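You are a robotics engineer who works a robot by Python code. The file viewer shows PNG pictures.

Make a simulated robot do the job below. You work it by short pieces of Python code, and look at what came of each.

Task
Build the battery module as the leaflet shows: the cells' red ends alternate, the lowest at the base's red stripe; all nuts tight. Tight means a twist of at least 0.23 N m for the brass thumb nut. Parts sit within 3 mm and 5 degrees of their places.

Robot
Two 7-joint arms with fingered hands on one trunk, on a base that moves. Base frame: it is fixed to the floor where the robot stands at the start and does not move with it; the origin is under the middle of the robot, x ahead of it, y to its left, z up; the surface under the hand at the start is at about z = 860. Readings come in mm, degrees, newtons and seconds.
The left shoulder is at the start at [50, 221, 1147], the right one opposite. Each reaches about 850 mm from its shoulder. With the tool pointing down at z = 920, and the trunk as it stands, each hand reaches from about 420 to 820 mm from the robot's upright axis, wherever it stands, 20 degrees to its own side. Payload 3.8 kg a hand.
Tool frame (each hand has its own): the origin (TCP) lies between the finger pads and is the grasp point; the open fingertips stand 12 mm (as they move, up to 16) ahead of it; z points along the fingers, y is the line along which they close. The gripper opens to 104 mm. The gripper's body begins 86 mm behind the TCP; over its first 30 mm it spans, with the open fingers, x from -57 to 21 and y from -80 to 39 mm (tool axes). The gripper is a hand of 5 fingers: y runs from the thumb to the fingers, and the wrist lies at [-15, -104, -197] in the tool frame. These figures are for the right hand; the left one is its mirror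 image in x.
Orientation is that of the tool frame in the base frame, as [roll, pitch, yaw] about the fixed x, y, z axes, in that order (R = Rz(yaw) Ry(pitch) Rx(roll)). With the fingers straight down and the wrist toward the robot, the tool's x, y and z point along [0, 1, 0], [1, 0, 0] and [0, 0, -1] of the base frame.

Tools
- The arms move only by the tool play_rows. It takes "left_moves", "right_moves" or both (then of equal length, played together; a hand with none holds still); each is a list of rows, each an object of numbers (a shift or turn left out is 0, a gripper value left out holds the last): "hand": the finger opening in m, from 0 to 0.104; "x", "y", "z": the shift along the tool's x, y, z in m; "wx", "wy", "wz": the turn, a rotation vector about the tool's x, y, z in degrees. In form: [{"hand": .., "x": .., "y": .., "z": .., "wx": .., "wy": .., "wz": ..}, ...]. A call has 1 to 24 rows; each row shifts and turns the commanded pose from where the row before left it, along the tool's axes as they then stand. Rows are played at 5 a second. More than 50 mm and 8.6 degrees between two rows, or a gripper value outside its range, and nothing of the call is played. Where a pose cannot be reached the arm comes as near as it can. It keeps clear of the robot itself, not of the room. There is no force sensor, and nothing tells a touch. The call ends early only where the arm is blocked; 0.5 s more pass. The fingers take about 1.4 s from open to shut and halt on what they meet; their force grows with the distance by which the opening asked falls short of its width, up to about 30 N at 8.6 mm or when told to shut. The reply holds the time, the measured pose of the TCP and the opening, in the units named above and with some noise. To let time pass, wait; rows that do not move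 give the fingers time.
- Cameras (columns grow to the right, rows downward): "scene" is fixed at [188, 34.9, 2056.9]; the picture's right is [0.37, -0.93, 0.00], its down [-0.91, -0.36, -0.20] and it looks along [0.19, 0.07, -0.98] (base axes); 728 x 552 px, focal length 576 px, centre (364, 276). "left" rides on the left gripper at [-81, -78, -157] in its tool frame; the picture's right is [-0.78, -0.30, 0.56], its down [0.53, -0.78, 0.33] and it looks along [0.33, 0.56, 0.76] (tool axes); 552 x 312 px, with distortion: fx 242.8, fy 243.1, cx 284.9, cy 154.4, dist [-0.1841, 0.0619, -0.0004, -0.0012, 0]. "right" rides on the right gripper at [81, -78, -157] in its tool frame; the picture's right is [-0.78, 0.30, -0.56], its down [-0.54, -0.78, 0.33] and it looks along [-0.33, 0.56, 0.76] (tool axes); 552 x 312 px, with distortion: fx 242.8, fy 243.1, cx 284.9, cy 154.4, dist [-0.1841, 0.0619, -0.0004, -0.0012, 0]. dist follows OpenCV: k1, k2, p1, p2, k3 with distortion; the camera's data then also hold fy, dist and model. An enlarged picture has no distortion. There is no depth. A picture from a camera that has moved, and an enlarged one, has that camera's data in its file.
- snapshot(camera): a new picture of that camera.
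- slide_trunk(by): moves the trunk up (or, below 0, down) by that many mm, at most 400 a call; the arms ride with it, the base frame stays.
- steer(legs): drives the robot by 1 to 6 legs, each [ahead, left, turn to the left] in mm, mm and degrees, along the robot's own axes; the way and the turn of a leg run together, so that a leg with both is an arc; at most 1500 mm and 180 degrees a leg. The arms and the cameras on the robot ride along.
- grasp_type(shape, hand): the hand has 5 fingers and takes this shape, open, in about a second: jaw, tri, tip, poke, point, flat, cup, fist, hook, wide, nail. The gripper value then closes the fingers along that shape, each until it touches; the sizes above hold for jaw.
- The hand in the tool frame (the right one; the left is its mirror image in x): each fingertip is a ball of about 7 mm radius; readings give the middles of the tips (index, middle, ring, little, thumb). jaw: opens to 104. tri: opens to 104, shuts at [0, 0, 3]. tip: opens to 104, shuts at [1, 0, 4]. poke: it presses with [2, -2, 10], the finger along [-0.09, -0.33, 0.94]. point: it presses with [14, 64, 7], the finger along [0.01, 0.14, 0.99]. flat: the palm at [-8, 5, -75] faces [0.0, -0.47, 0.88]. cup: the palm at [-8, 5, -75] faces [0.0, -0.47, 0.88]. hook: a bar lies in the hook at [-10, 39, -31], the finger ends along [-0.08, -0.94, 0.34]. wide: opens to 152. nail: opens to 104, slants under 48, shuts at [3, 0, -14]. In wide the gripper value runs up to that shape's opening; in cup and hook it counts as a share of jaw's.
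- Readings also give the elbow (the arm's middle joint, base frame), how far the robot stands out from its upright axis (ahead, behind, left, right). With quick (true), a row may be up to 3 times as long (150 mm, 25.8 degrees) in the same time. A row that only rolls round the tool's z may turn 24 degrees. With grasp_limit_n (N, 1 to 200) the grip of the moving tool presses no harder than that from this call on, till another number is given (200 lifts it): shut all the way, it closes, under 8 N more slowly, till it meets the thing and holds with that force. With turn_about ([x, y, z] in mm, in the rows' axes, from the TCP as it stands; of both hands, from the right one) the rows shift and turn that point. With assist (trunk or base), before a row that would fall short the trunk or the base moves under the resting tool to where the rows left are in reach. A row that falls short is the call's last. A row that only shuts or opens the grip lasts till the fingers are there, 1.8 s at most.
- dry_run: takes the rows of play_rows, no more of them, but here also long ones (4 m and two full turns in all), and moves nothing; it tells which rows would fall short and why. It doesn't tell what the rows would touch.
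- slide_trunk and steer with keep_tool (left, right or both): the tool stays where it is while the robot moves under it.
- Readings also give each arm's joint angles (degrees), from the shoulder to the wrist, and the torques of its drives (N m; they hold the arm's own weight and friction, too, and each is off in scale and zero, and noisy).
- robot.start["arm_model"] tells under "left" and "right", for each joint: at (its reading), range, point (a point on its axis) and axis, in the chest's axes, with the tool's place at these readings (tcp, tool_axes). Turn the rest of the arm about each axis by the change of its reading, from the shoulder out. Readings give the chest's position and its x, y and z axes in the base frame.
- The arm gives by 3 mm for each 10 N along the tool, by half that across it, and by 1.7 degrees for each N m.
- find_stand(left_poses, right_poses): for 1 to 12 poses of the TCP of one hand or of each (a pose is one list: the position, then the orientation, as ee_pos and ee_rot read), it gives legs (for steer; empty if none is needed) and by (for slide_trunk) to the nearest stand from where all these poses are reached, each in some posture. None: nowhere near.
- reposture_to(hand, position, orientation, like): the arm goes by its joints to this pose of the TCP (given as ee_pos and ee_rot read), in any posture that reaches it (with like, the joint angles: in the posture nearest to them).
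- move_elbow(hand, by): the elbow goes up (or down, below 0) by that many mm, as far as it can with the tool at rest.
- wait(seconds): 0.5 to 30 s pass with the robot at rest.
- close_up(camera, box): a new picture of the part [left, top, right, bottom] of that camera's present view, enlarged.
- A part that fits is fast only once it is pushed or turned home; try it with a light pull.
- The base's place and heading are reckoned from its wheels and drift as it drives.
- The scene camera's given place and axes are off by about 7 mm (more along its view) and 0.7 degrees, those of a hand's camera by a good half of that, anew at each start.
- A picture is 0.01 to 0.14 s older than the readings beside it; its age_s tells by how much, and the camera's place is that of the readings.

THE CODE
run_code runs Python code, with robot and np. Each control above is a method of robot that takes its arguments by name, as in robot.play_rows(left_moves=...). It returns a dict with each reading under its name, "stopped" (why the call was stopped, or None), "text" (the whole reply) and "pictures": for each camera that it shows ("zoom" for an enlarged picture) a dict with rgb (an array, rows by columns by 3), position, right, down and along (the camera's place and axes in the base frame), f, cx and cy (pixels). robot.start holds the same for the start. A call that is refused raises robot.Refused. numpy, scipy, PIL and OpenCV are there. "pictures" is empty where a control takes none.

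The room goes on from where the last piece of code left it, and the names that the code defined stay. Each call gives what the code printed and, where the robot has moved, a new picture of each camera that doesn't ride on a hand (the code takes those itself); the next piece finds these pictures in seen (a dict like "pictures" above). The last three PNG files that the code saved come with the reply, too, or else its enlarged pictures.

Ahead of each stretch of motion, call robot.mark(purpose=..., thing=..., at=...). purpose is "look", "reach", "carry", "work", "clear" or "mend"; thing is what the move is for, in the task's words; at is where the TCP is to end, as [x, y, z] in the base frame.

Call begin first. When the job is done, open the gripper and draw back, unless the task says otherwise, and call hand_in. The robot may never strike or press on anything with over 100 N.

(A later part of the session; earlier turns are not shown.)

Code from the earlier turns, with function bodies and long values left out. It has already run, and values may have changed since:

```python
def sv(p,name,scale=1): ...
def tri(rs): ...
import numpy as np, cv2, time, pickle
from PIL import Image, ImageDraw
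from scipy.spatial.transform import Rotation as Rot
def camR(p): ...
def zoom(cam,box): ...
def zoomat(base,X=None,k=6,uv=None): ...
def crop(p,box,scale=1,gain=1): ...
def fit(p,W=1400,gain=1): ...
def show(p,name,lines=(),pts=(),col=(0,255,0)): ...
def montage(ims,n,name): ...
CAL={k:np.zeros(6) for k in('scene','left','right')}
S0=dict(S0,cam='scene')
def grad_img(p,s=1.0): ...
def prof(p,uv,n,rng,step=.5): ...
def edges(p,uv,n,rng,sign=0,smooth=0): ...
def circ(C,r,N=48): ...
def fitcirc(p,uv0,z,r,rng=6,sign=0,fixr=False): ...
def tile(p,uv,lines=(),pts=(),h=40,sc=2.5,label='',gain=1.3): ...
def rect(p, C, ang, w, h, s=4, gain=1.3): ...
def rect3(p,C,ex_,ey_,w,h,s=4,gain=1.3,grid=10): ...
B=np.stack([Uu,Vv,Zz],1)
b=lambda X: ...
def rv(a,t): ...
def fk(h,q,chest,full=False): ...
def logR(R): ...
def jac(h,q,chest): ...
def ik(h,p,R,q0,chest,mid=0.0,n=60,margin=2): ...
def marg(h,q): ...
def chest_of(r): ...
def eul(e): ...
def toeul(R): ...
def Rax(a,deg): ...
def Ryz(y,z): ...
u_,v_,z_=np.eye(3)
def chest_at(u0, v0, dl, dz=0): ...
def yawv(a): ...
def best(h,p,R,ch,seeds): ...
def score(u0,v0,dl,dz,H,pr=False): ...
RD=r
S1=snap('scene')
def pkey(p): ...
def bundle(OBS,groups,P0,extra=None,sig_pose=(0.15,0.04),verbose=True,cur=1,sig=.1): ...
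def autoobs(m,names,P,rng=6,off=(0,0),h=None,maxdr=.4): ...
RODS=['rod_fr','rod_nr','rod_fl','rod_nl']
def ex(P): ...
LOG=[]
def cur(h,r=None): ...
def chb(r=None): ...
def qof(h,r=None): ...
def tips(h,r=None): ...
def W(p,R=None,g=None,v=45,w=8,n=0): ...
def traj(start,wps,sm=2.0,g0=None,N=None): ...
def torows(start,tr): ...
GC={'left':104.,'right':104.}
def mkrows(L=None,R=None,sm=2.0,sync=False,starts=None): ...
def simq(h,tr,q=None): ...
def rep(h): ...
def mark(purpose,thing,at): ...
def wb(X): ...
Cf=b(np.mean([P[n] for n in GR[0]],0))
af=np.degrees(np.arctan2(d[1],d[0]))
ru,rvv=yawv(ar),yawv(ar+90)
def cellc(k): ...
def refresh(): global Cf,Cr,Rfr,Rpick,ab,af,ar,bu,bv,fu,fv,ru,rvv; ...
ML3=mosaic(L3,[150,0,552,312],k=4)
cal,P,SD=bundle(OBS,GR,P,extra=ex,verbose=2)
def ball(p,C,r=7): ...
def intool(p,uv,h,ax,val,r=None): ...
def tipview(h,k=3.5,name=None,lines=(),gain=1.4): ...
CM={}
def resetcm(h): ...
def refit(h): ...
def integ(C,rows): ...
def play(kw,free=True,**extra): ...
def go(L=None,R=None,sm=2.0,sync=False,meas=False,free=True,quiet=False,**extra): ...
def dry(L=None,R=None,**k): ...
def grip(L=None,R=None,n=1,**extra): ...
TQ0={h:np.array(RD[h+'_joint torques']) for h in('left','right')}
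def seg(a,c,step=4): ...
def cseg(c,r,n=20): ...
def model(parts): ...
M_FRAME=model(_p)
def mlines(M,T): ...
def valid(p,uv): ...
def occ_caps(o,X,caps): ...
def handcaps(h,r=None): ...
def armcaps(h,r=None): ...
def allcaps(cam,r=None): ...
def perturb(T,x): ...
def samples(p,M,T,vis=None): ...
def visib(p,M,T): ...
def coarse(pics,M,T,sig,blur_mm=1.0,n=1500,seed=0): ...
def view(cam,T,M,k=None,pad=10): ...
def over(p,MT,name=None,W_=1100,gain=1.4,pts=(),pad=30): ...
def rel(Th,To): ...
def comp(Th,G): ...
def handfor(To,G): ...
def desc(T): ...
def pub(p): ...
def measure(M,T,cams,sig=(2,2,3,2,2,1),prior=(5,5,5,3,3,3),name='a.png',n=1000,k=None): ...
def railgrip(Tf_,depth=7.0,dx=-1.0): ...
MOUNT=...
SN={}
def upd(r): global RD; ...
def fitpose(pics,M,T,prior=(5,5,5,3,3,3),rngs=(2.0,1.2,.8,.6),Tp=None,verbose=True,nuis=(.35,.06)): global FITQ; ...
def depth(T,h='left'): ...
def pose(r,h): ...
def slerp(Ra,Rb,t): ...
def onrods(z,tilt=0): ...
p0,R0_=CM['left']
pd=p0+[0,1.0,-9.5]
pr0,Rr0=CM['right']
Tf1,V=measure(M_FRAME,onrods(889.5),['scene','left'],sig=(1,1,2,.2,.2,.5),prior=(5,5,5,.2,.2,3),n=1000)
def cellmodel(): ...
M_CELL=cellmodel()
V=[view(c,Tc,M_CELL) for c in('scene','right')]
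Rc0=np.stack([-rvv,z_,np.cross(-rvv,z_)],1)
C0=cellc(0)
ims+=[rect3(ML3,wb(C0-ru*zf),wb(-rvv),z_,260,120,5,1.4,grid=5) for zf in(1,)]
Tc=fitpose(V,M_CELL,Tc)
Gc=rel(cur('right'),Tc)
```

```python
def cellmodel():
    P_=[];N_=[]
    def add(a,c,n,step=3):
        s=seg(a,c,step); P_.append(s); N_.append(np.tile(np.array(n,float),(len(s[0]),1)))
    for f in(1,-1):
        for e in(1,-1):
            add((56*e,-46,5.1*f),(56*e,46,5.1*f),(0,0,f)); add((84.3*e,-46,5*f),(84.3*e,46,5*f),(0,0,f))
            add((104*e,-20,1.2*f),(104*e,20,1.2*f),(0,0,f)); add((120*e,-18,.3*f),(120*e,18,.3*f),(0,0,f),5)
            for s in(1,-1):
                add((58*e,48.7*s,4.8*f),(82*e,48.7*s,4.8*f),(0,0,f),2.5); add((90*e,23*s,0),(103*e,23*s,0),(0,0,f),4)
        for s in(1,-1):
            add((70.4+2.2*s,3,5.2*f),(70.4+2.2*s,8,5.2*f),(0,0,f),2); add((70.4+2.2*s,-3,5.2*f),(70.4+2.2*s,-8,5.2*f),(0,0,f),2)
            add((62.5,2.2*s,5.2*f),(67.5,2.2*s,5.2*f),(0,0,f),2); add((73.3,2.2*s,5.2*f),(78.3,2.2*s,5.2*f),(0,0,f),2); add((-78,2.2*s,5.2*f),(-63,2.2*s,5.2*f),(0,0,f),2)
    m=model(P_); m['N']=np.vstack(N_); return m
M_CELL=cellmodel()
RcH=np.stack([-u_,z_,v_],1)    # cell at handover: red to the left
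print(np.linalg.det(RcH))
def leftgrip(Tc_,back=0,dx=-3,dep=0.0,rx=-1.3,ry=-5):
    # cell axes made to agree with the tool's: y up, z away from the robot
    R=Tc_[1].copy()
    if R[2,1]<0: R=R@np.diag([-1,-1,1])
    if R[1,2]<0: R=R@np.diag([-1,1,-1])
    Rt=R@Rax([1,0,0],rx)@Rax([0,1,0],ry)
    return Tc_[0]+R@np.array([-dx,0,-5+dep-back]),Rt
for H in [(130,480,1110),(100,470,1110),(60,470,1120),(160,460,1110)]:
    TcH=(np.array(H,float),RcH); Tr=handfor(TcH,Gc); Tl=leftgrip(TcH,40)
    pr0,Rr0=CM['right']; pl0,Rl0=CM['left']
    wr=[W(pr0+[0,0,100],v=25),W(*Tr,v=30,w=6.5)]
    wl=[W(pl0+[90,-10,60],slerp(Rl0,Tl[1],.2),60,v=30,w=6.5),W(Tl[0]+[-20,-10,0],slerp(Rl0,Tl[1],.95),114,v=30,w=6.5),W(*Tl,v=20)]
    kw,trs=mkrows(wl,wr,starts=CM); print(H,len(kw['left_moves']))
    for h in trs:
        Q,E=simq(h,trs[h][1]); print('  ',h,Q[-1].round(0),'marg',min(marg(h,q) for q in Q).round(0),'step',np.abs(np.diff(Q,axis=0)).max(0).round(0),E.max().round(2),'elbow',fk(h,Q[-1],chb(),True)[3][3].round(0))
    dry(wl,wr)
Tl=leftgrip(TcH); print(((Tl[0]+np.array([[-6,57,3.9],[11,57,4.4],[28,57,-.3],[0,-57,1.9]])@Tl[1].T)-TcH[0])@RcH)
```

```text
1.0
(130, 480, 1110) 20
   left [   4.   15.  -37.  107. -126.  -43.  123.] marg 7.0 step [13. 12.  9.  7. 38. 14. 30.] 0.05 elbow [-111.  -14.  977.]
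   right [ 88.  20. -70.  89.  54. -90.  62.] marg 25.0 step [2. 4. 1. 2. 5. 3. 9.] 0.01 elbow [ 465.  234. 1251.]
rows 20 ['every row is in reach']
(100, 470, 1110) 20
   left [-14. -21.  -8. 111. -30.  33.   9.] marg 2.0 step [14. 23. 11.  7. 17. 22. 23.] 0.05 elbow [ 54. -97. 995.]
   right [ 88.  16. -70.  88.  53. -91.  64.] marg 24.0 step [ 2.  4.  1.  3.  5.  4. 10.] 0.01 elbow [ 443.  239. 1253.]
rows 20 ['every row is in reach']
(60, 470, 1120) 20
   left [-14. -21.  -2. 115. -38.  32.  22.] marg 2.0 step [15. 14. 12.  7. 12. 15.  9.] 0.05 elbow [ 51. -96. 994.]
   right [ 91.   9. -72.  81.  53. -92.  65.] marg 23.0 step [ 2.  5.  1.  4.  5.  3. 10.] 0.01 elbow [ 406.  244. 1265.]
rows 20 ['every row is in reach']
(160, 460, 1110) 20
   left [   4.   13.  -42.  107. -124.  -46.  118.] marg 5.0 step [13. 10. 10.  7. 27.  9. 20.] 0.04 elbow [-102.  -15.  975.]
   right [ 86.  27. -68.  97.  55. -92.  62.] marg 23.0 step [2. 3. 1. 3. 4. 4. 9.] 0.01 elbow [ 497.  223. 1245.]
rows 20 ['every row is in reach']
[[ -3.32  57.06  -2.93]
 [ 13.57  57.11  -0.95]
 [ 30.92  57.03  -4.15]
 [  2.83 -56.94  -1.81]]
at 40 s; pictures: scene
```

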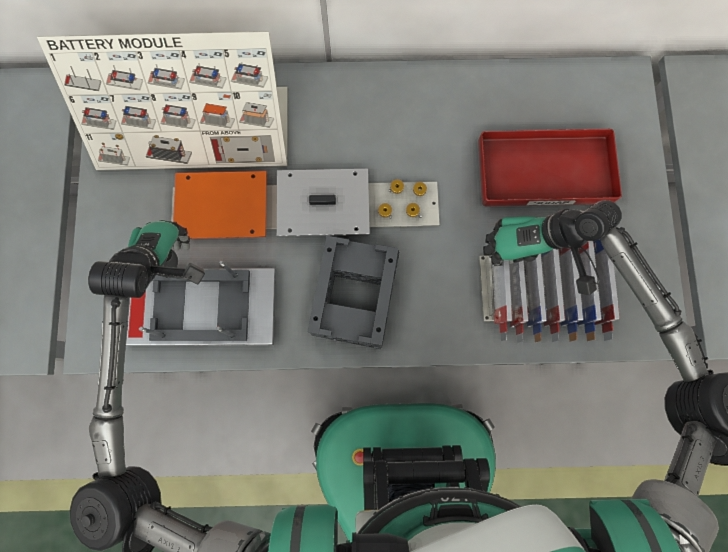

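```python
def simpath(h,q,T0,T1,n=20):
    ch=chb()
    for t in np.linspace(0,1,n)[1:]:
        q,e=ik(h,T0[0]+(T1[0]-T0[0])*t,slerp(T0[1],T1[1],t),q,ch,n=25)
    return q
for i in range(2,len(LOG)-1):
    a,c=LOG[i],LOG[i+1]
    if np.linalg.norm(cur('left',a)[0]-cur('left',c)[0])>60: print(a['t'],qof('left',a),'->',qof('left',c),'sim',simpath('left',qof('left',a),cur('left',a),cur('left',c)).round(0))
for H,f0 in [((160,460,1110),.75),((160,480,1130),.75),((200,460,1120),.8),((200,440,1120),.8)]:
    TcH=(np.array(H,float),RcH); Tr=handfor(TcH,Gc); Tl=leftgrip(TcH,40)
    pl0,Rl0=CM['left']; pm=pl0+(Tl[0]-pl0)*f0; pm[2]=1090; pm[1]=400
    wl=[W(pm,slerp(Rl0,Tl[1],.15),90,v=42,w=7),W(*Tl,114,v=30,w=7)]
    kw,trs=mkrows(wl,None,starts=CM); print(H,len(kw['left_moves']))
    for h in trs:
        Q,E=simq(h,trs[h][1]); print('  ',h,Q[-1].round(0),'marg',min(marg(h,q) for q in Q).round(0),'minj6',np.abs(Q[:,5]).min().round(0),'step',np.abs(np.diff(Q,axis=0)).max(0).round(0),E.max().round(2),'elbow',fk(h,Q[-1],chb(),True)[3][3].round(0))
r=robot.dry_run(**kw); print(r)
```

```text
10.0 [  58.    57.1  -16.8  122.1   65.4 -109.9   38.1] -> [ 48.9  31.9 -42.2  93.6  85.8 -90.4 -56.9] sim [ 47.  30. -39.  94.  84. -93. -57.]
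26.2 [ 48.4  31.1 -42.5  93.9  79.8 -88.  -43.1] -> [ 30.6  67.3 -16.2  88.8  70.8 -70.9   4.3] sim [ 31.  68. -16.  88.  71. -71.   4.]
31.6 [ 29.4  66.4 -17.1  87.6  69.9 -69.4   3.3] -> [ 23.2  61.7 -22.2  82.9  63.7 -57.1   2.2] sim [ 22.  61. -21.  83.  64. -57.   2.]
37.2 [ 23.8  60.3 -22.9  81.2  63.  -56.7   1.4] -> [ 33.1  66.9 -18.2  89.5  68.1 -73.2   5.1] sim [ 33.  67. -19.  89.  68. -73.   5.]
(160, 460, 1110) 22
   left [ 31.  30. -71. 107. -95. -71. 108.] marg 7.0 minj6 66.0 step [ 3.  6.  5.  7. 12.  5.  7.] 0.04 elbow [-175.   90. 1033.]
(160, 480, 1130) 22
   left [ 33.  29. -69. 107. -92. -68. 107.] marg 8.0 minj6 65.0 step [ 3.  6.  5.  7. 12.  5.  7.] 0.04 elbow [-172.  101. 1038.]
(200, 460, 1120) 24
   left [ 42.  25. -83. 104. -87. -79. 103.] marg 11.0 minj6 73.0 step [ 3.  6.  5.  7. 10.  4.  7.] 0.05 elbow [-150.  134. 1053.]
(200, 440, 1120) 24
   left [ 42.  26. -84. 107. -88. -81. 101.] marg 10.0 minj6 73.0 step [ 3.  6.  5.  7. 11.  4.  7.] 0.05 elbow [-154.  131. 1052.]
{'stopped': None, 'text': 'every row is in reach\nleft fingertips at the last pose, as now bent (base frame): [[446.0, -32.0, 1146.0], [439.0, -16.0, 1146.0], [432.0, -1.0, 1146.0], [415.0, 9.0, 1147.0], [444.0, -26.0, 1095.0]]', 'every row is in reach': '', 'left fingertips at the last pose, as now bent (base frame)': [[446.0, -32.0, 1146.0], [439.0, -16.0, 1146.0], [432.0, -1.0, 1146.0], [415.0, 9.0, 1147.0], [444.0, -26.0, 1095.0]], 'pictures': {}}
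at 40 s; pictures: scene
```

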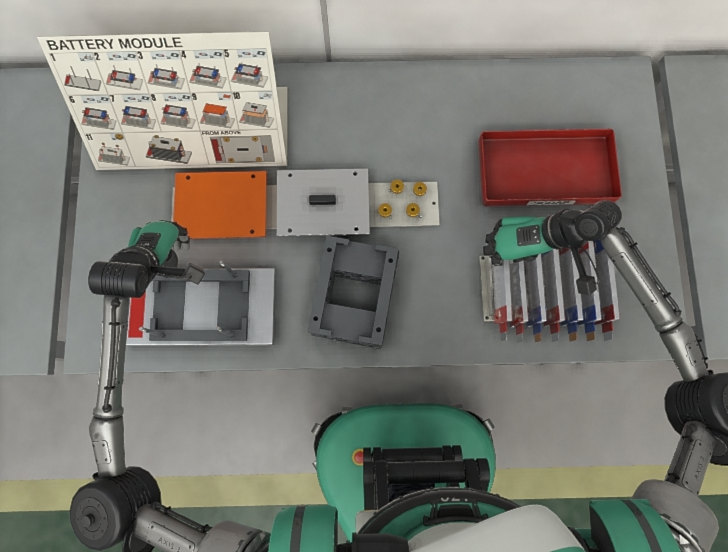

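```python
def capsat(h,T,g,q=None):
    sx=1 if h=='right' else -1; y=g/2+7
    r={h+'_ee_pos':wb(T[0]),h+'_ee_rot':toeul(B@T[1]),h+'_fingertips':[[6*sx,y,3.5],[-11*sx,y,4],[-28*sx,y,0],[-43*sx,y,-13],[0,-y,2.5]],h+'_joint angles':qof(h) if q is None else q,'chest position':RD['chest position'],'chest axes':RD['chest axes']}
    a,k=armcaps(h,r); return [(b(x),b(y_),rr) for x,y_,rr in handcaps(h,r)+k+(a if q is not None else [])]
def spheres(caps):
    S=[]
    for a,c,r in caps:
        for t in np.linspace(0,1,max(2,int(np.linalg.norm(c-a)/r*2)+1)): S.append(np.r_[a+(c-a)*t,r])
    return np.array(S)
def boxd(S,T,half):
    Y=np.abs((S[:,:3]-T[0])@T[1])-half; return (np.linalg.norm(np.maximum(Y,0),axis=1)+np.minimum(Y.max(1),0)-S[:,3]).min()
def ssd(A,B_): return (np.linalg.norm(A[:,None,:3]-B_[None,:,:3],axis=2)-A[:,None,3]-B_[None,:,3]).min()
def cellsph(T):
    g=[(x,y,0) for x in np.linspace(-80,80,17) for y in np.linspace(-45,45,10)]+[(x,y,0) for x in(-115,-100,100,115) for y in(-18,0,18)]
    return np.c_[T[0]+np.array(g)@T[1].T,np.full(len(g),5.5)]
def envd(S,nfr=7):
    d={}
    d['rods']=min(boxd(S,(np.r_[b(P[n])[:2],940],np.eye(3)),np.array([4,4,68.5])) for n in RODS)
    d['stack']=boxd(S,(np.r_[Cf[:2],860+7*nfr],Rax(z_,af)),np.array([73,98,7*nfr]))
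    d['rack']=boxd(S,(cellc(3)+[17,0,0],np.eye(3)),np.array([95,120,50])); d['table']=boxd(S,(np.array([0,650,840.]),np.eye(3)),np.array([900,404,20]))
    return d
def check(L,R,Gcell=None,hold='right',nfr=7,**k):
    kw,trs=mkrows(L,R,starts=CM,**k); n=len(list(kw.values())[0]); Q={}; out={}
    for h in('left','right'):
        if h not in trs: trs[h]=(None,[(*CM[h],None)]*n,None)
        Q[h],E=simq(h,trs[h][1]); print(h,'rows',n,Q[h][-1].round(0),'marg',min(marg(h,q) for q in Q[h]).round(0),'minj6',np.abs(Q[h][:,5]).min().round(0),'step',np.abs(np.diff(Q[h],axis=0)).max().round(0),'e',E.max().round(1))
    for i in range(n):
        S={h:spheres(capsat(h,trs[h][1][i][:2],max(10,trs[h][1][i][2] or GC[h]),Q[h][i])) for h in Q}
        row={'hands':ssd(S['left'],S['right'])}
        for h in S: row.update({h[0]+'_'+a:v for a,v in envd(S[h],nfr).items()})
        if Gcell is not None:
            C=cellsph(comp(trs[hold][1][i][:2],Gcell)); row['cell_other']=ssd(C,S['left' if hold=='right' else 'right']); row.update({'c_'+a:v for a,v in envd(C,nfr).items()})
        for a,v in row.items():
            if v<out.get(a,(1e9,))[0]: out[a]=(round(v),i)
    print({a:v for a,v in out.items() if v[0]<60})
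H=np.array([150,485,1115.]); TcH=(H,RcH)
def to_handover(Gc,back=25):
    Tr=handfor(TcH,Gc); Tl=leftgrip(TcH,back); pr0,Rr0=CM['right']; pl0,Rl0=CM['left']
    wl=[W([15,440,1085],slerp(Rl0,Tl[1],.15),90,v=42,w=7),W(Tl[0]-[25,15,0],slerp(Rl0,Tl[1],.85),116,v=30,w=7),W(*Tl,v=20,w=7)]
    pu=pr0.copy(); pu[2]=1075
    wr=[W(pu,v=22),W([300,545,1150],slerp(Rr0,Tr[1],.8),v=30,w=7),W(Tr[0]+[30,30,0],Tr[1],v=25,w=7),W(*Tr,v=15)]
    return wl,wr
wl,wr=to_handover(Gc); check(wl,wr,Gc,nfr=6,sync=True); dry(wl,wr,sync=True);
```

```text
left rows 23 [ 28.  27. -62. 102. -99. -62. 112.] marg 12.0 minj6 57.0 step 12.0 e 0.0
right rows 23 [ 88.  23. -70.  90.  55. -90.  60.] marg 25.0 minj6 72.0 step 9.0 e 0.0
{'hands': (10, 22), 'l_rods': (31, 1), 'l_stack': (29, 22), 'r_rack': (15, 0), 'cell_other': (16, 22), 'c_rack': (19, 0), 'c_table': (26, 0)}
rows 23 ['every row is in reach']
at 40 s; pictures: scene
```

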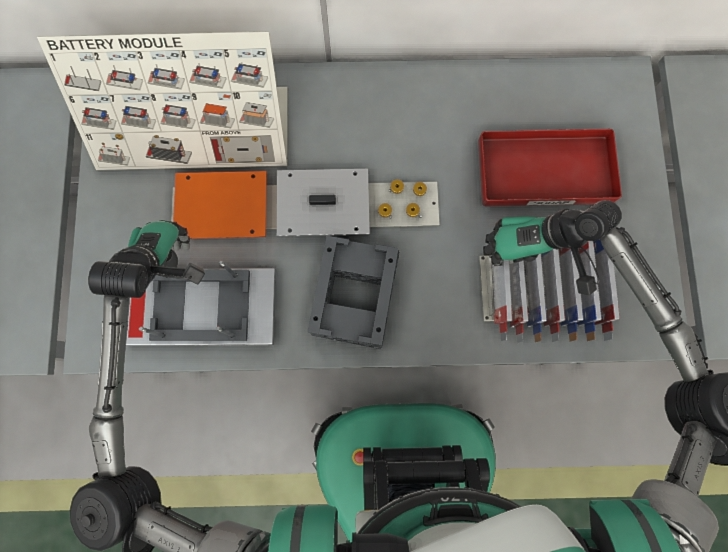

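```python
wl,wr=to_handover(Gc,35)
mark('carry','first cell',handfor(TcH,Gc)[0]); r=go(wl,wr,sync=True); print(RD['right_fingertips'],RD['left_fingertips'],RD['chest position'])
T0=comp(cur('right'),Gc)
V=[view(c,T0,M_CELL) for c in('scene','right','left')]
montage([over(v,[(M_CELL,T0)],W_=700) for v in V],2,'a.png')
sv(SN['left'],'b.png',2.5)
```

```text
left rows 23 t 44.7 at [ 147.8  443.3 1115.7] err [ 0.81 -1.69  0.71] [0.08 0.02 0.13] m-c [ 0.6 -1.3  0.5] g 115.3 q [28, 27, -64, 104, -98, -64, 111]
right rows 23 t 44.7 at [ 186.2  488.6 1159.8] err [ 1.29  0.01 -0.17] [-0.32 -0.04 -0.48] m-c [ 0.8 -0.3 -0.1] g 3.1 q [89, 24, -70, 90, 56, -90, 60]
[[5.6, 6.5, 4.4], [-10.5, 6.6, 2.9], [-27.2, 4.7, -0.2], [-42.0, 4.1, -12.2], [1.0, -12.6, 2.7]] [[-6.5, 64.1, 0.6], [11.6, 65.1, 1.1], [28.3, 64.6, -2.6], [42.9, 62.3, -21.4], [-0.6, -64.5, -1.6]] [-16.8, -186.2, 1263.8]
at 45 s; pictures: scene, a.png, b.png
```

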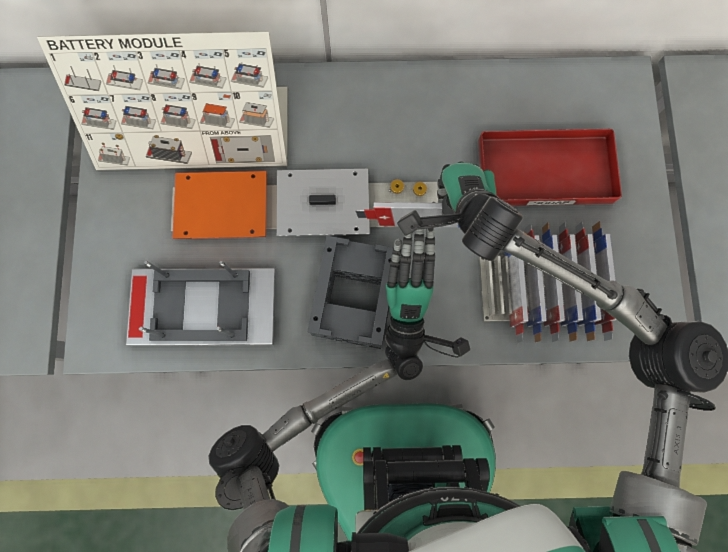

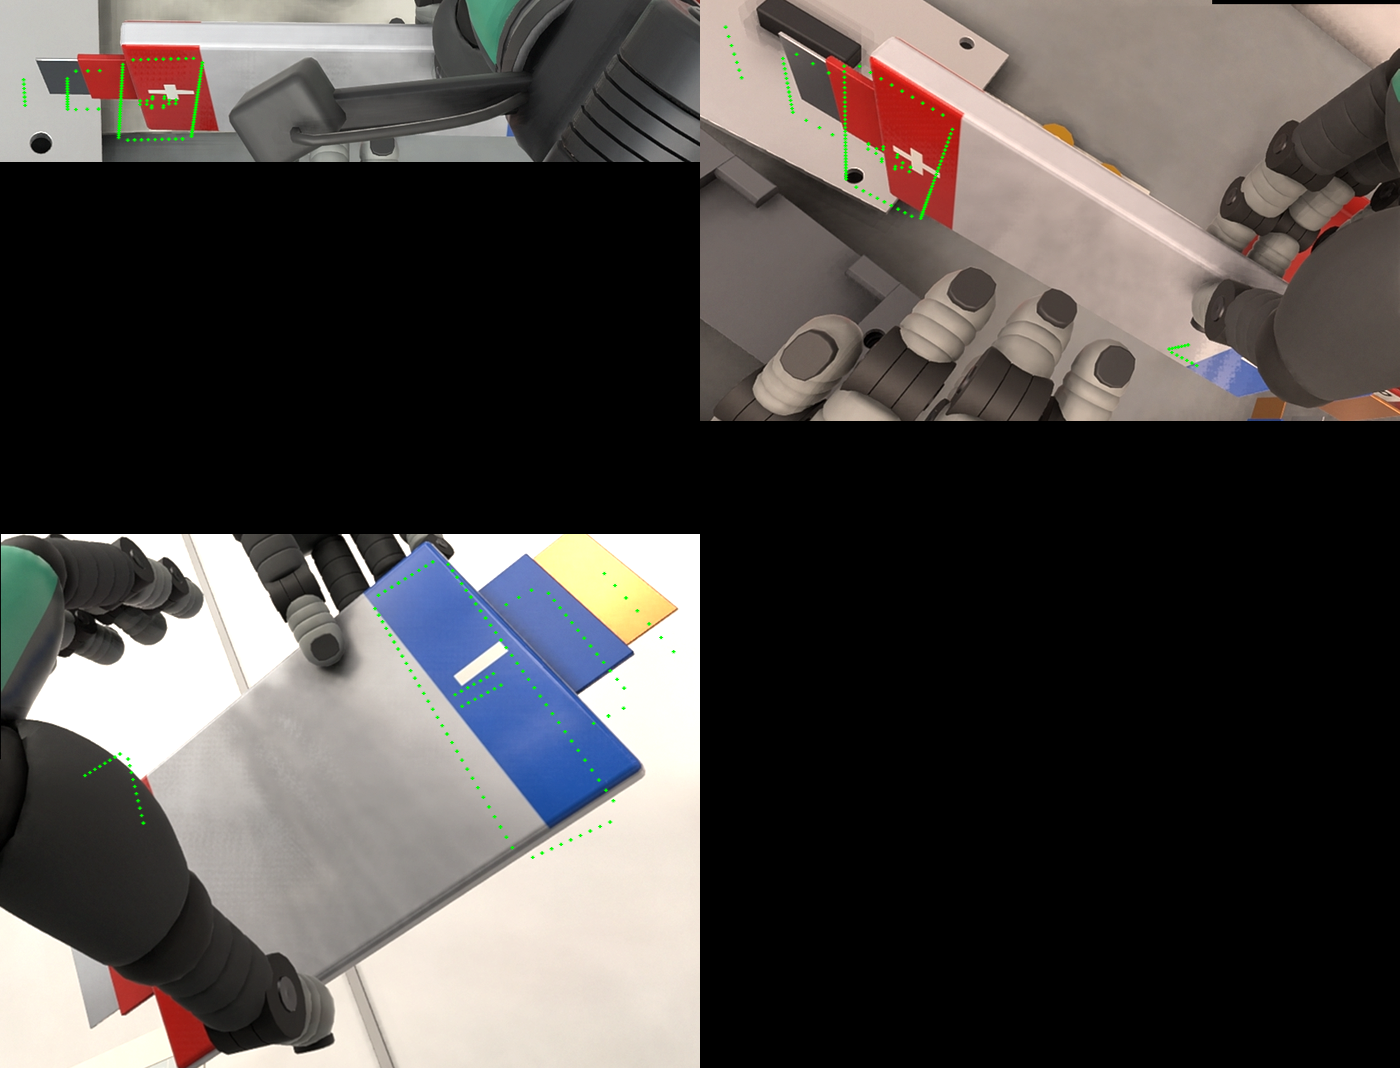

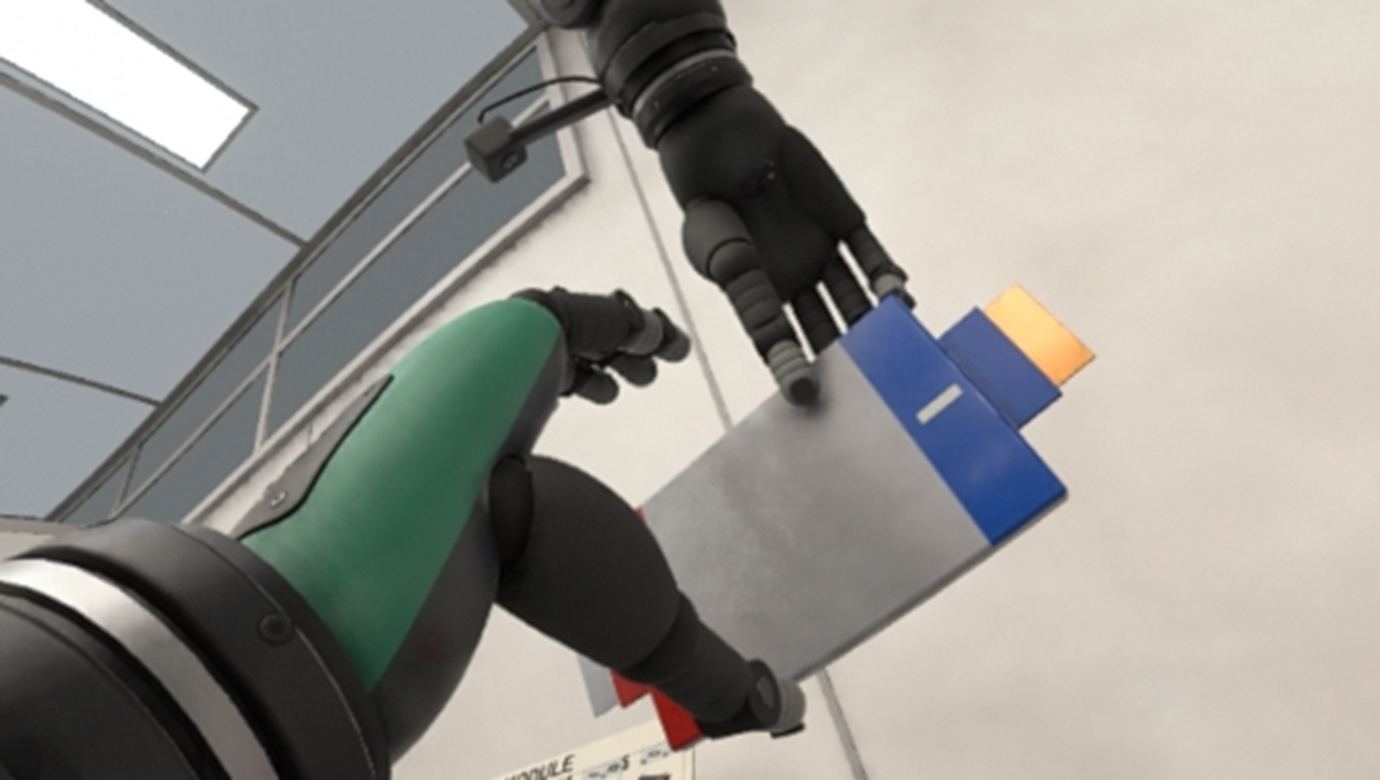

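```python
def coarse(pics,M,T,sig,blur_mm=1.0,n=1500,seed=0,piv=None,ret=False):
    rg=np.random.default_rng(seed); D=[]
    def pert(x):
        R=Rot.from_rotvec(np.radians(x[3:])).as_matrix(); c=T[0] if piv is None else piv
        return c+R@(T[0]-c)+x[:3],R@T[1]
    def prep(blur,Tv):
        D=[]
        for p in pics:
            uv,nn,mm,ok=samples(p,M,Tv); s=blur/np.median(mm); g=np.stack([cv2.GaussianBlur(np.log(p['rgb'][...,c].astype(np.float32)+15),(0,0),max(s,.8)) for c in range(3)],-1)
            gy,gx=np.gradient(g,axis=(0,1)); D.append((p,gx*s,gy*s,visib(p,M,Tv)))
        return D
    def sc(x):
        Tt=pert(x); tot=0
        for p,gx,gy,vis in D:
            uv,nn,mm,ok=samples(p,M,Tt,vis); u=np.round(uv[ok]).astype(int); a,c=gx[u[:,1],u[:,0]],gy[u[:,1],u[:,0]]
            v=np.linalg.norm(a*nn[ok,:1]+c*nn[ok,1:],axis=1)-1.5*np.linalg.norm(a*nn[ok,1:]-c*nn[ok,:1],axis=1); tot+=np.sqrt(np.clip(v,0,.12)).sum()
        return tot
    mu=np.zeros(6); C=np.diag(np.array(sig,float)**2+1e-8)
    for it in range(10):
        if it in(0,4,7): D=prep(blur_mm*{0:2,4:1,7:.5}[it],pert(mu))
        xs=rg.multivariate_normal(mu,C,n//10*(2 if it==0 else 1)); xs[0]=mu; s=np.array([sc(x) for x in xs]); e=xs[np.argsort(-s)[:max(12,len(xs)//8)]]
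        C=.75*np.cov(e.T)+.25*C*.7+1e-8*np.eye(6); mu=e.mean(0)
    return pert(e[0])
def about(T,c,R): return c+R@(T[0]-c),R@T[1]
pv=cur('right')[0]-[0,0,3]
T=coarse(V,M_CELL,about(T0,pv,Rax(v_,-8)),(2,2,2,2,4,2),n=4000,piv=pv); Tc=fitpose(V,M_CELL,T); Gc=rel(cur('right'),Tc); print(desc(Tc),'G',Gc[0],Gc[1].round(3)); print(depth(Tc,'right'))
for v in V: print(v['cam'],desc(fitpose([v],M_CELL,Tc,verbose=False)),FITQ)
montage([over(v,[(M_CELL,Tc)],W_=700) for v in V],2,'a.png')
```

```text
fit [('scene', 98, 'in 0.87'), ('right', 126, 'in 0.76'), ('left', 133, 'in 0.71')] sd [0.04 0.13 0.28 0.06 0.06 0.07] dk [[-0.54, -0.35, -0.0, -0.07, -0.03, 0.0], [0.63, 0.41, 0.14, 0.03, 0.09, 0.02]]
p [ 156.67  487.3  1111.19] rpy [ 91.28   7.46 174.67] G [27.47  0.   49.79] [[ 0.98  0.17 -0.1 ]
 [ 0.1   0.01  0.99]
 [ 0.17 -0.99 -0.01]]
[[-28.4, 41.1, 9.0], [-44.5, 39.9, 10.7], [-61.6, 40.1, 10.5], [-78.1, 49.5, 11.5], [-35.1, 41.8, -9.6]]
scene p [ 156.6   486.63 1112.06] rpy [ 91.2    7.54 174.33] [np.float64(0.8775510204081632)]
right p [ 156.01  487.23 1110.88] rpy [ 91.63   7.85 174.72] [np.float64(0.7480314960629921)]
left p [ 157.29  489.82 1112.86] rpy [ 89.88   7.02 174.87] [np.float64(0.8676470588235294)]
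at 45 s; pictures: a.png
```

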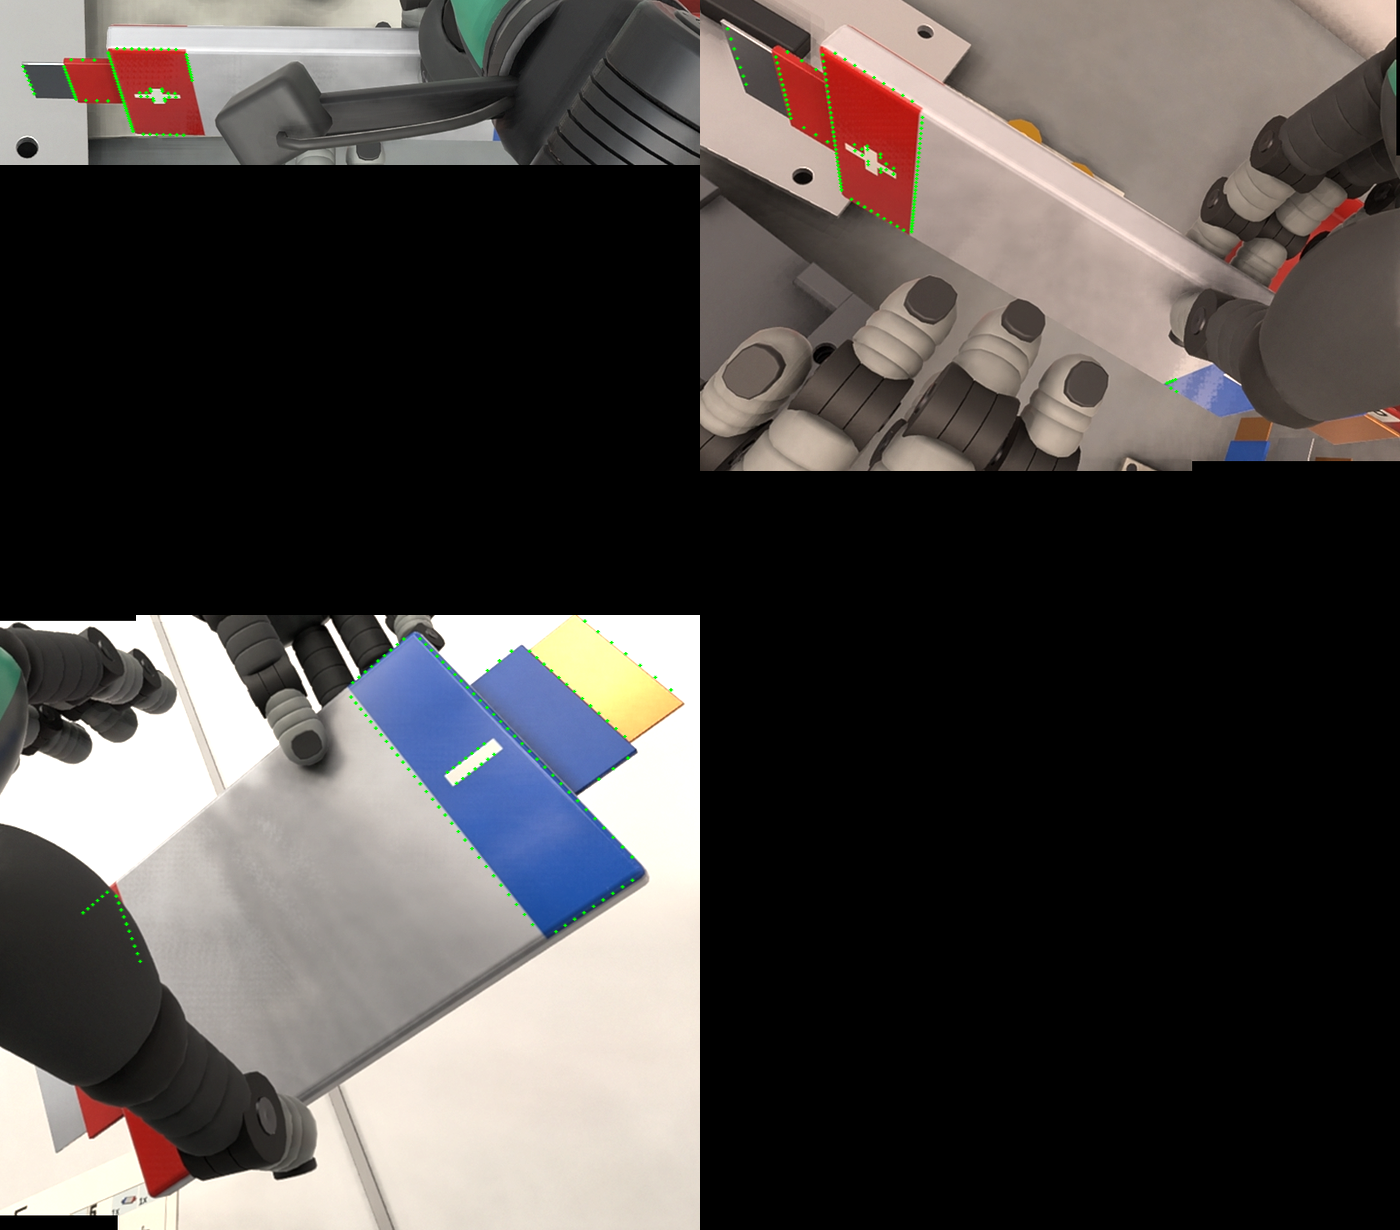

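```python
dl=2.2
for h in('left','right'): CAL[h]=CAL[h]+np.r_[MOUNT[h][1].T@[0,0,-dl],0,0,0]
CAL['scene']=CAL['scene']+np.r_[camR(S0).T@[0,0,dl],0,0,0]
for n in P: P[n]=P[n]+[0,0,dl]
def cellc(k): return b(P['rs2'])+ru*(17.45+35*k)+rvv*64+[0,0,50]
refresh(); ZROD=Cr[2]; Tf1=(Tf1[0]+[0,0,dl],Tf1[1]); print(CAL)
Tc=fitpose(V,M_CELL,(Tc[0]+[0,0,1.5],Tc[1])); Gc=rel(cur('right'),Tc); print(desc(Tc)); print(depth(Tc,'right'))
for v in V: print(v['cam'],desc(fitpose([v],M_CELL,Tc,verbose=False)),np.round(FITQ,2))
Tl_=fitpose([V[2]],M_CELL,Tc,verbose=False)
Image.fromarray(rect3(V[2],wb(Tl_[0]+Tl_[1]@[-55,0,-5]),wb(Tl_[1]@[-1,0,0]),wb(Tl_[1]@[0,1,0]),140,110,10,1.0,grid=5)).save('a.png')
```

```text
frames [ 30.18 393.06 960.29] -13.13 rack [320.58 402.49 917.52] -0.56 rods [-289.68  380.94 1010.41] -1.55
{'scene': array([-2.25,  0.05, -1.99,  0.32,  0.18,  0.39]), 'left': array([ 2.12, -3.95, -5.93, -0.06,  0.12,  0.56]), 'right': array([ 1.6 , -0.23,  0.94, -0.06,  0.14, -0.05])}
fit [('scene', 98, 'in 0.87'), ('right', 124, 'in 0.79'), ('left', 132, 'in 0.89')] sd [0.05 0.16 0.28 0.07 0.06 0.08] dk [[-0.38, -0.52, -0.09, -0.02, -0.05, 0.02], [0.42, -0.25, -0.12, 0.05, 0.09, 0.03]]
p [ 156.72  487.57 1112.29] rpy [ 91.18   7.4  174.66]
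[[-28.2, 40.0, 8.8], [-44.3, 38.8, 10.5], [-61.3, 39.1, 10.3], [-77.9, 48.4, 11.3], [-34.9, 40.8, -9.7]]
scene p [ 156.64  486.97 1113.5 ] rpy [ 91.22   7.54 174.41] [0.87]
right p [ 156.09  487.3  1113.01] rpy [ 91.64   7.85 174.72] [0.74]
left p [ 157.1   487.62 1112.82] rpy [ 89.88   7.01 174.88] [0.87]
at 45 s; pictures: a.png
```

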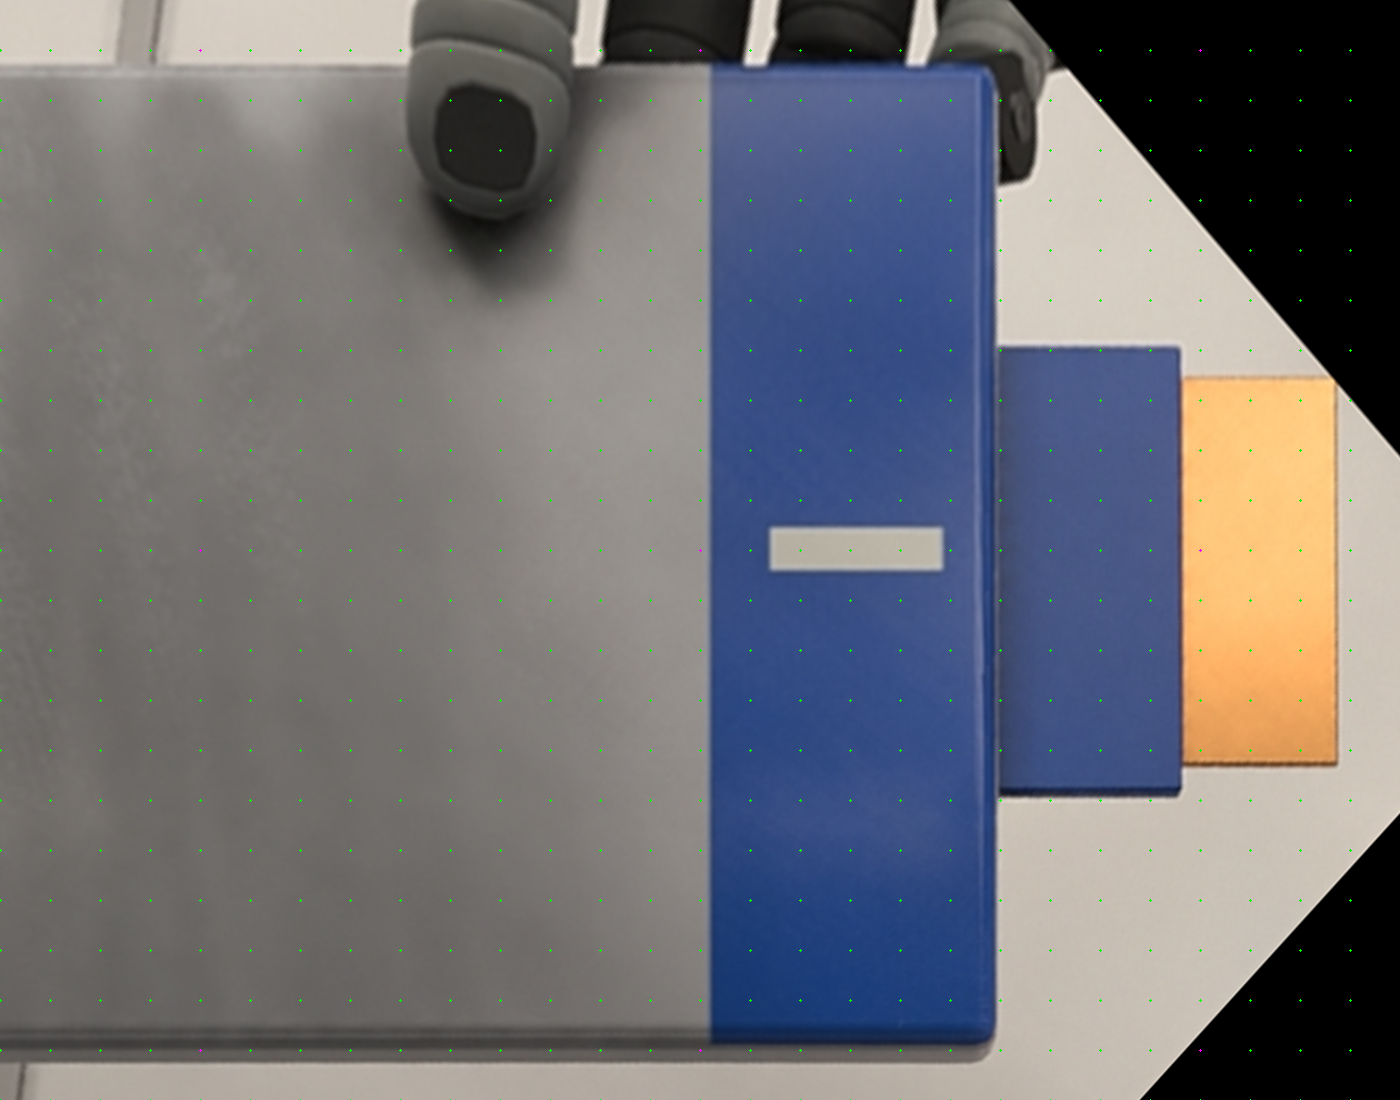

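```python
def cellmodel(Wy=49.2,zc=4.0,Lx=84.6,zf=5.1):
    P_=[];N_=[]
    def add(a,c,n,step=3):
        s=seg(a,c,step); P_.append(s); N_.append(np.tile(np.array(n,float),(len(s[0]),1)))
    for f in(1,-1):
        for e in(1,-1):
            add((56*e,-46,zf*f),(56*e,46,zf*f),(0,0,f)); add((Lx*e,-46,zc*f),(Lx*e,46,zc*f),(0,0,f))
            add((104*e,-20,1.0*f),(104*e,20,1.0*f),(0,0,f),4); add((120*e,-18,.2*f),(120*e,18,.2*f),(0,0,f),5)
            for s in(1,-1):
                add((58*e,Wy*s,zc*f),(82*e,Wy*s,zc*f),(0,0,f),2.5); add((107*e,20*s,0),(119*e,20*s,0),(0,0,f),4)
        for s in(1,-1):
            z5=(zf+.1)*f
            add((70.5+2.2*s,3,z5),(70.5+2.2*s,8,z5),(0,0,f),2); add((70.5+2.2*s,-3,z5),(70.5+2.2*s,-8,z5),(0,0,f),2)
            add((62.5,2.2*s,z5),(67.5,2.2*s,z5),(0,0,f),2); add((73.3,2.2*s,z5),(78.3,2.2*s,z5),(0,0,f),2); add((-78,2.2*s,z5),(-63,2.2*s,z5),(0,0,f),2)
    m=model(P_); m['N']=np.vstack(N_); return m
res=[]
for Wy in(48.6,49,49.4,49.8):
  for zc in(3.4,4,4.6):
    for Lx in(84.2,84.6,85):
        T=fitpose(V,cellmodel(Wy,zc,Lx),Tc,verbose=False,rngs=(1,.6)); res.append((round(float(np.mean(FITQ)),3),Wy,zc,Lx))
res.sort(reverse=True); print(res[:8])
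M_CELL=cellmodel(*res[0][1:]); Tc=fitpose(V,M_CELL,Tc); print(desc(Tc))
for v in V: print(v['cam'],desc(fitpose([v],M_CELL,Tc,verbose=False)),np.round(FITQ,2))
```

```text
[(0.951, 49.8, 4, 84.6), (0.931, 49.8, 4, 84.2), (0.928, 49.4, 4.6, 84.2), (0.928, 49.4, 4, 84.6), (0.919, 49.8, 4.6, 84.2), (0.912, 49.8, 4, 85), (0.91, 49.4, 4.6, 84.6), (0.898, 49.4, 4, 85)]
fit [('scene', 94, 'in 1.00'), ('right', 122, 'in 0.98'), ('left', 129, 'in 0.92')] sd [0.04 0.13 0.27 0.06 0.06 0.06] dk [[-0.37, -0.35, 0.01, -0.04, -0.03, -0.02], [0.17, 0.55, 0.18, -0.0, 0.1, 0.04]]
p [ 156.88  487.04 1112.4 ] rpy [ 90.86   7.32 174.82]
scene p [ 156.93  487.42 1110.78] rpy [ 90.83   7.42 174.69] [0.99]
right p [ 156.45  486.87 1112.  ] rpy [ 91.18   7.61 174.82] [0.98]
left p [ 157.09  488.3  1113.05] rpy [ 90.75   7.01 174.68] [0.88]
at 45 s; pictures: none, as the robot has not moved
```

```python
LG=dict(dx=1,dep=3.5,rx=-0.8,ry=-5)
Tl=leftgrip(Tc,0,**LG); Tl1=leftgrip(Tc,18,**LG)
wl=[W(*Tl1,v=9,w=3),W(*Tl,112,v=7)]
check(wl,None,None,nfr=6); dry(wl)
mark('reach','first cell',Tl[0]); r=go(wl); print(RD['left_fingertips'])
def cellfit(T,cams,piv=None,sig=(1,1,1,1,2,1),name='a.png',n=2000,prior=(5,5,5,3,3,3)):
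    V=[view(c,T,M_CELL) for c in cams]
    T=coarse(V,M_CELL,T,sig,n=n,piv=piv); T=fitpose(V,M_CELL,T,prior); print(desc(T))
    if name: montage([over(v,[(M_CELL,T)],W_=700) for v in V],2,name)
    return T,V
Tc,V=cellfit(Tc,('scene','right','left'),piv=cur('right')[0]); print('L',depth(Tc)); print('R',depth(Tc,'right'))
```

```text
left rows 8 [ 33.  24. -63.  95. -96. -62. 123.] marg 40.0 minj6 62.0 step 3.0 e 0.0
right rows 8 [ 89.  24. -70.  90.  56. -89.  60.] marg 26.0 minj6 89.0 step 0.0 e 0.0
{'hands': (8, 7), 'l_stack': (27, 7)}
rows 8 ['every row is in reach']
left rows 8 t 46.8 at [ 157.9  486.  1112.5] err [ 0.18  0.51 -0.04] [ 0.18  0.2  -0.02] m-c [0.1 0.4 0. ] g 111.6 q [33, 23, -63, 95, -96, -62, 123]
[[-6.3, 63.1, 0.0], [11.1, 63.7, 2.3], [27.6, 62.9, -2.1], [43.3, 59.2, -20.9], [-0.2, -64.1, 0.4]]
fit [('scene', 89, 'in 1.00'), ('right', 66, 'in 0.92'), ('left', 115, 'in 0.97')] sd [0.05 0.16 0.31 0.07 0.06 0.09] dk [[-0.59, -0.19, 0.09, -0.01, -0.01, 0.0], [-0.46, 0.61, 0.15, -0.02, 0.08, 0.02]]
p [ 156.83  488.06 1111.04] rpy [ 90.76   6.94 175.32]
L [[-7.5, 64.4, -3.5], [9.6, 65.0, 0.5], [26.4, 64.1, -2.3], [43.9, 60.1, -19.5], [-1.8, -62.8, -0.7]]
R [[-27.8, 42.1, 9.2], [-44.4, 40.2, 10.1], [-62.4, 39.8, 10.2], [-76.9, 50.9, 10.7], [-34.8, 42.2, -10.1]]
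at 47 s; pictures: scene, a.png
```

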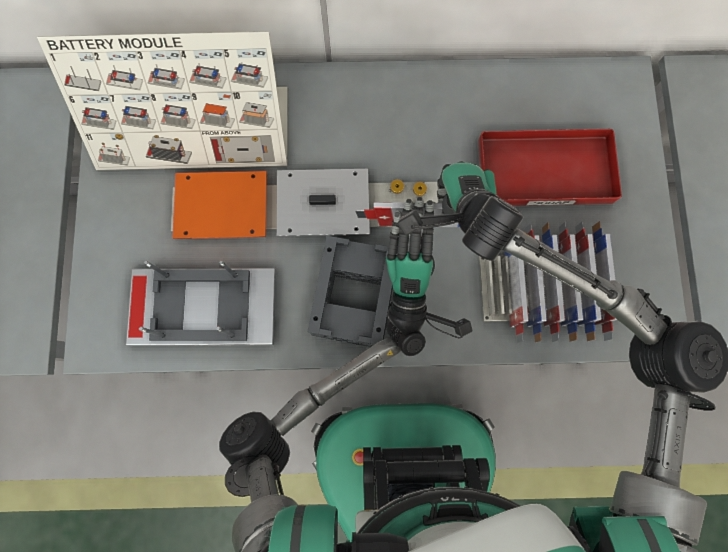

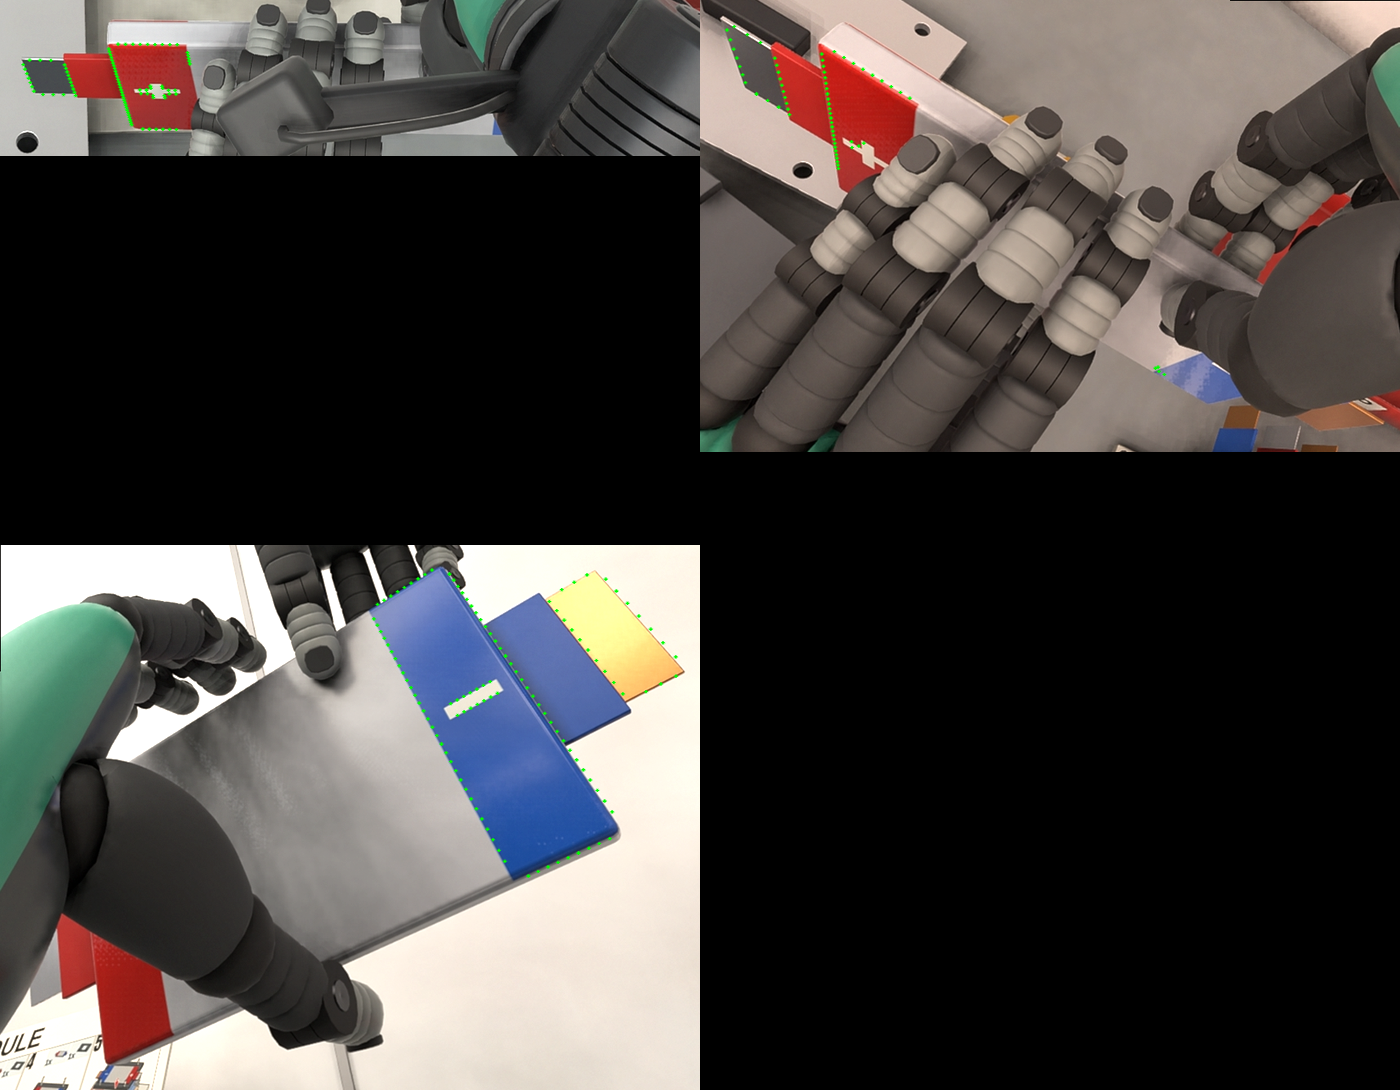

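```python
r=grip(0,grasp_limit_n=15)
Tc,V=cellfit(Tc,('scene','right','left'),piv=cur('right')[0],sig=(1.5,1.5,1.5,2,3,2)); print('L',depth(Tc)); print('R',depth(Tc,'right'))
ims=[]
for X in(tips('left')[0],tips('left')[4]): ims.append(fit(zoomat(SN['left'],wb(X),k=6),700,1.2)['rgb'])
ims.append(fit(zoomat(SN['right'],wb(tips('left')[1]),k=4),700,1.2)['rgb']); ims.append(fit(zoomat(S1,wb(tips('left')[1]),k=12),700,1.2)['rgb'])
montage(ims,2,'b.png')
```

```text
left t 48.3 g 93.2 tips [[-5.7, 52.7, 3.8], [10.7, 54.2, 4.0], [28.2, 53.7, 0.4], [42.4, 46.8, -13.0], [-1.1, -56.8, 1.9]] at [ 157.8  486.  1112.4]
fit [('scene', 92, 'in 1.00'), ('right', 79, 'in 0.92'), ('left', 115, 'in 0.97')] sd [0.05 0.16 0.31 0.09 0.06 0.09] dk [[-0.7, -0.16, 0.13, -0.01, -0.01, -0.0], [-0.5, 0.71, 0.15, -0.02, 0.08, 0.02]]
p [ 157.49  488.9  1110.42] rpy [ 90.16   7.45 174.24]
L [[-7.2, 54.5, 0.2], [9.1, 56.2, 1.7], [26.9, 55.8, -0.5], [42.1, 48.9, -12.8], [-1.7, -54.9, -0.8]]
R [[-27.3, 42.6, 8.5], [-44.0, 40.6, 9.2], [-60.2, 40.0, 9.9], [-77.9, 50.2, 11.7], [-34.7, 42.5, -10.1]]
at 48 s; pictures: scene, a.png, b.png
```

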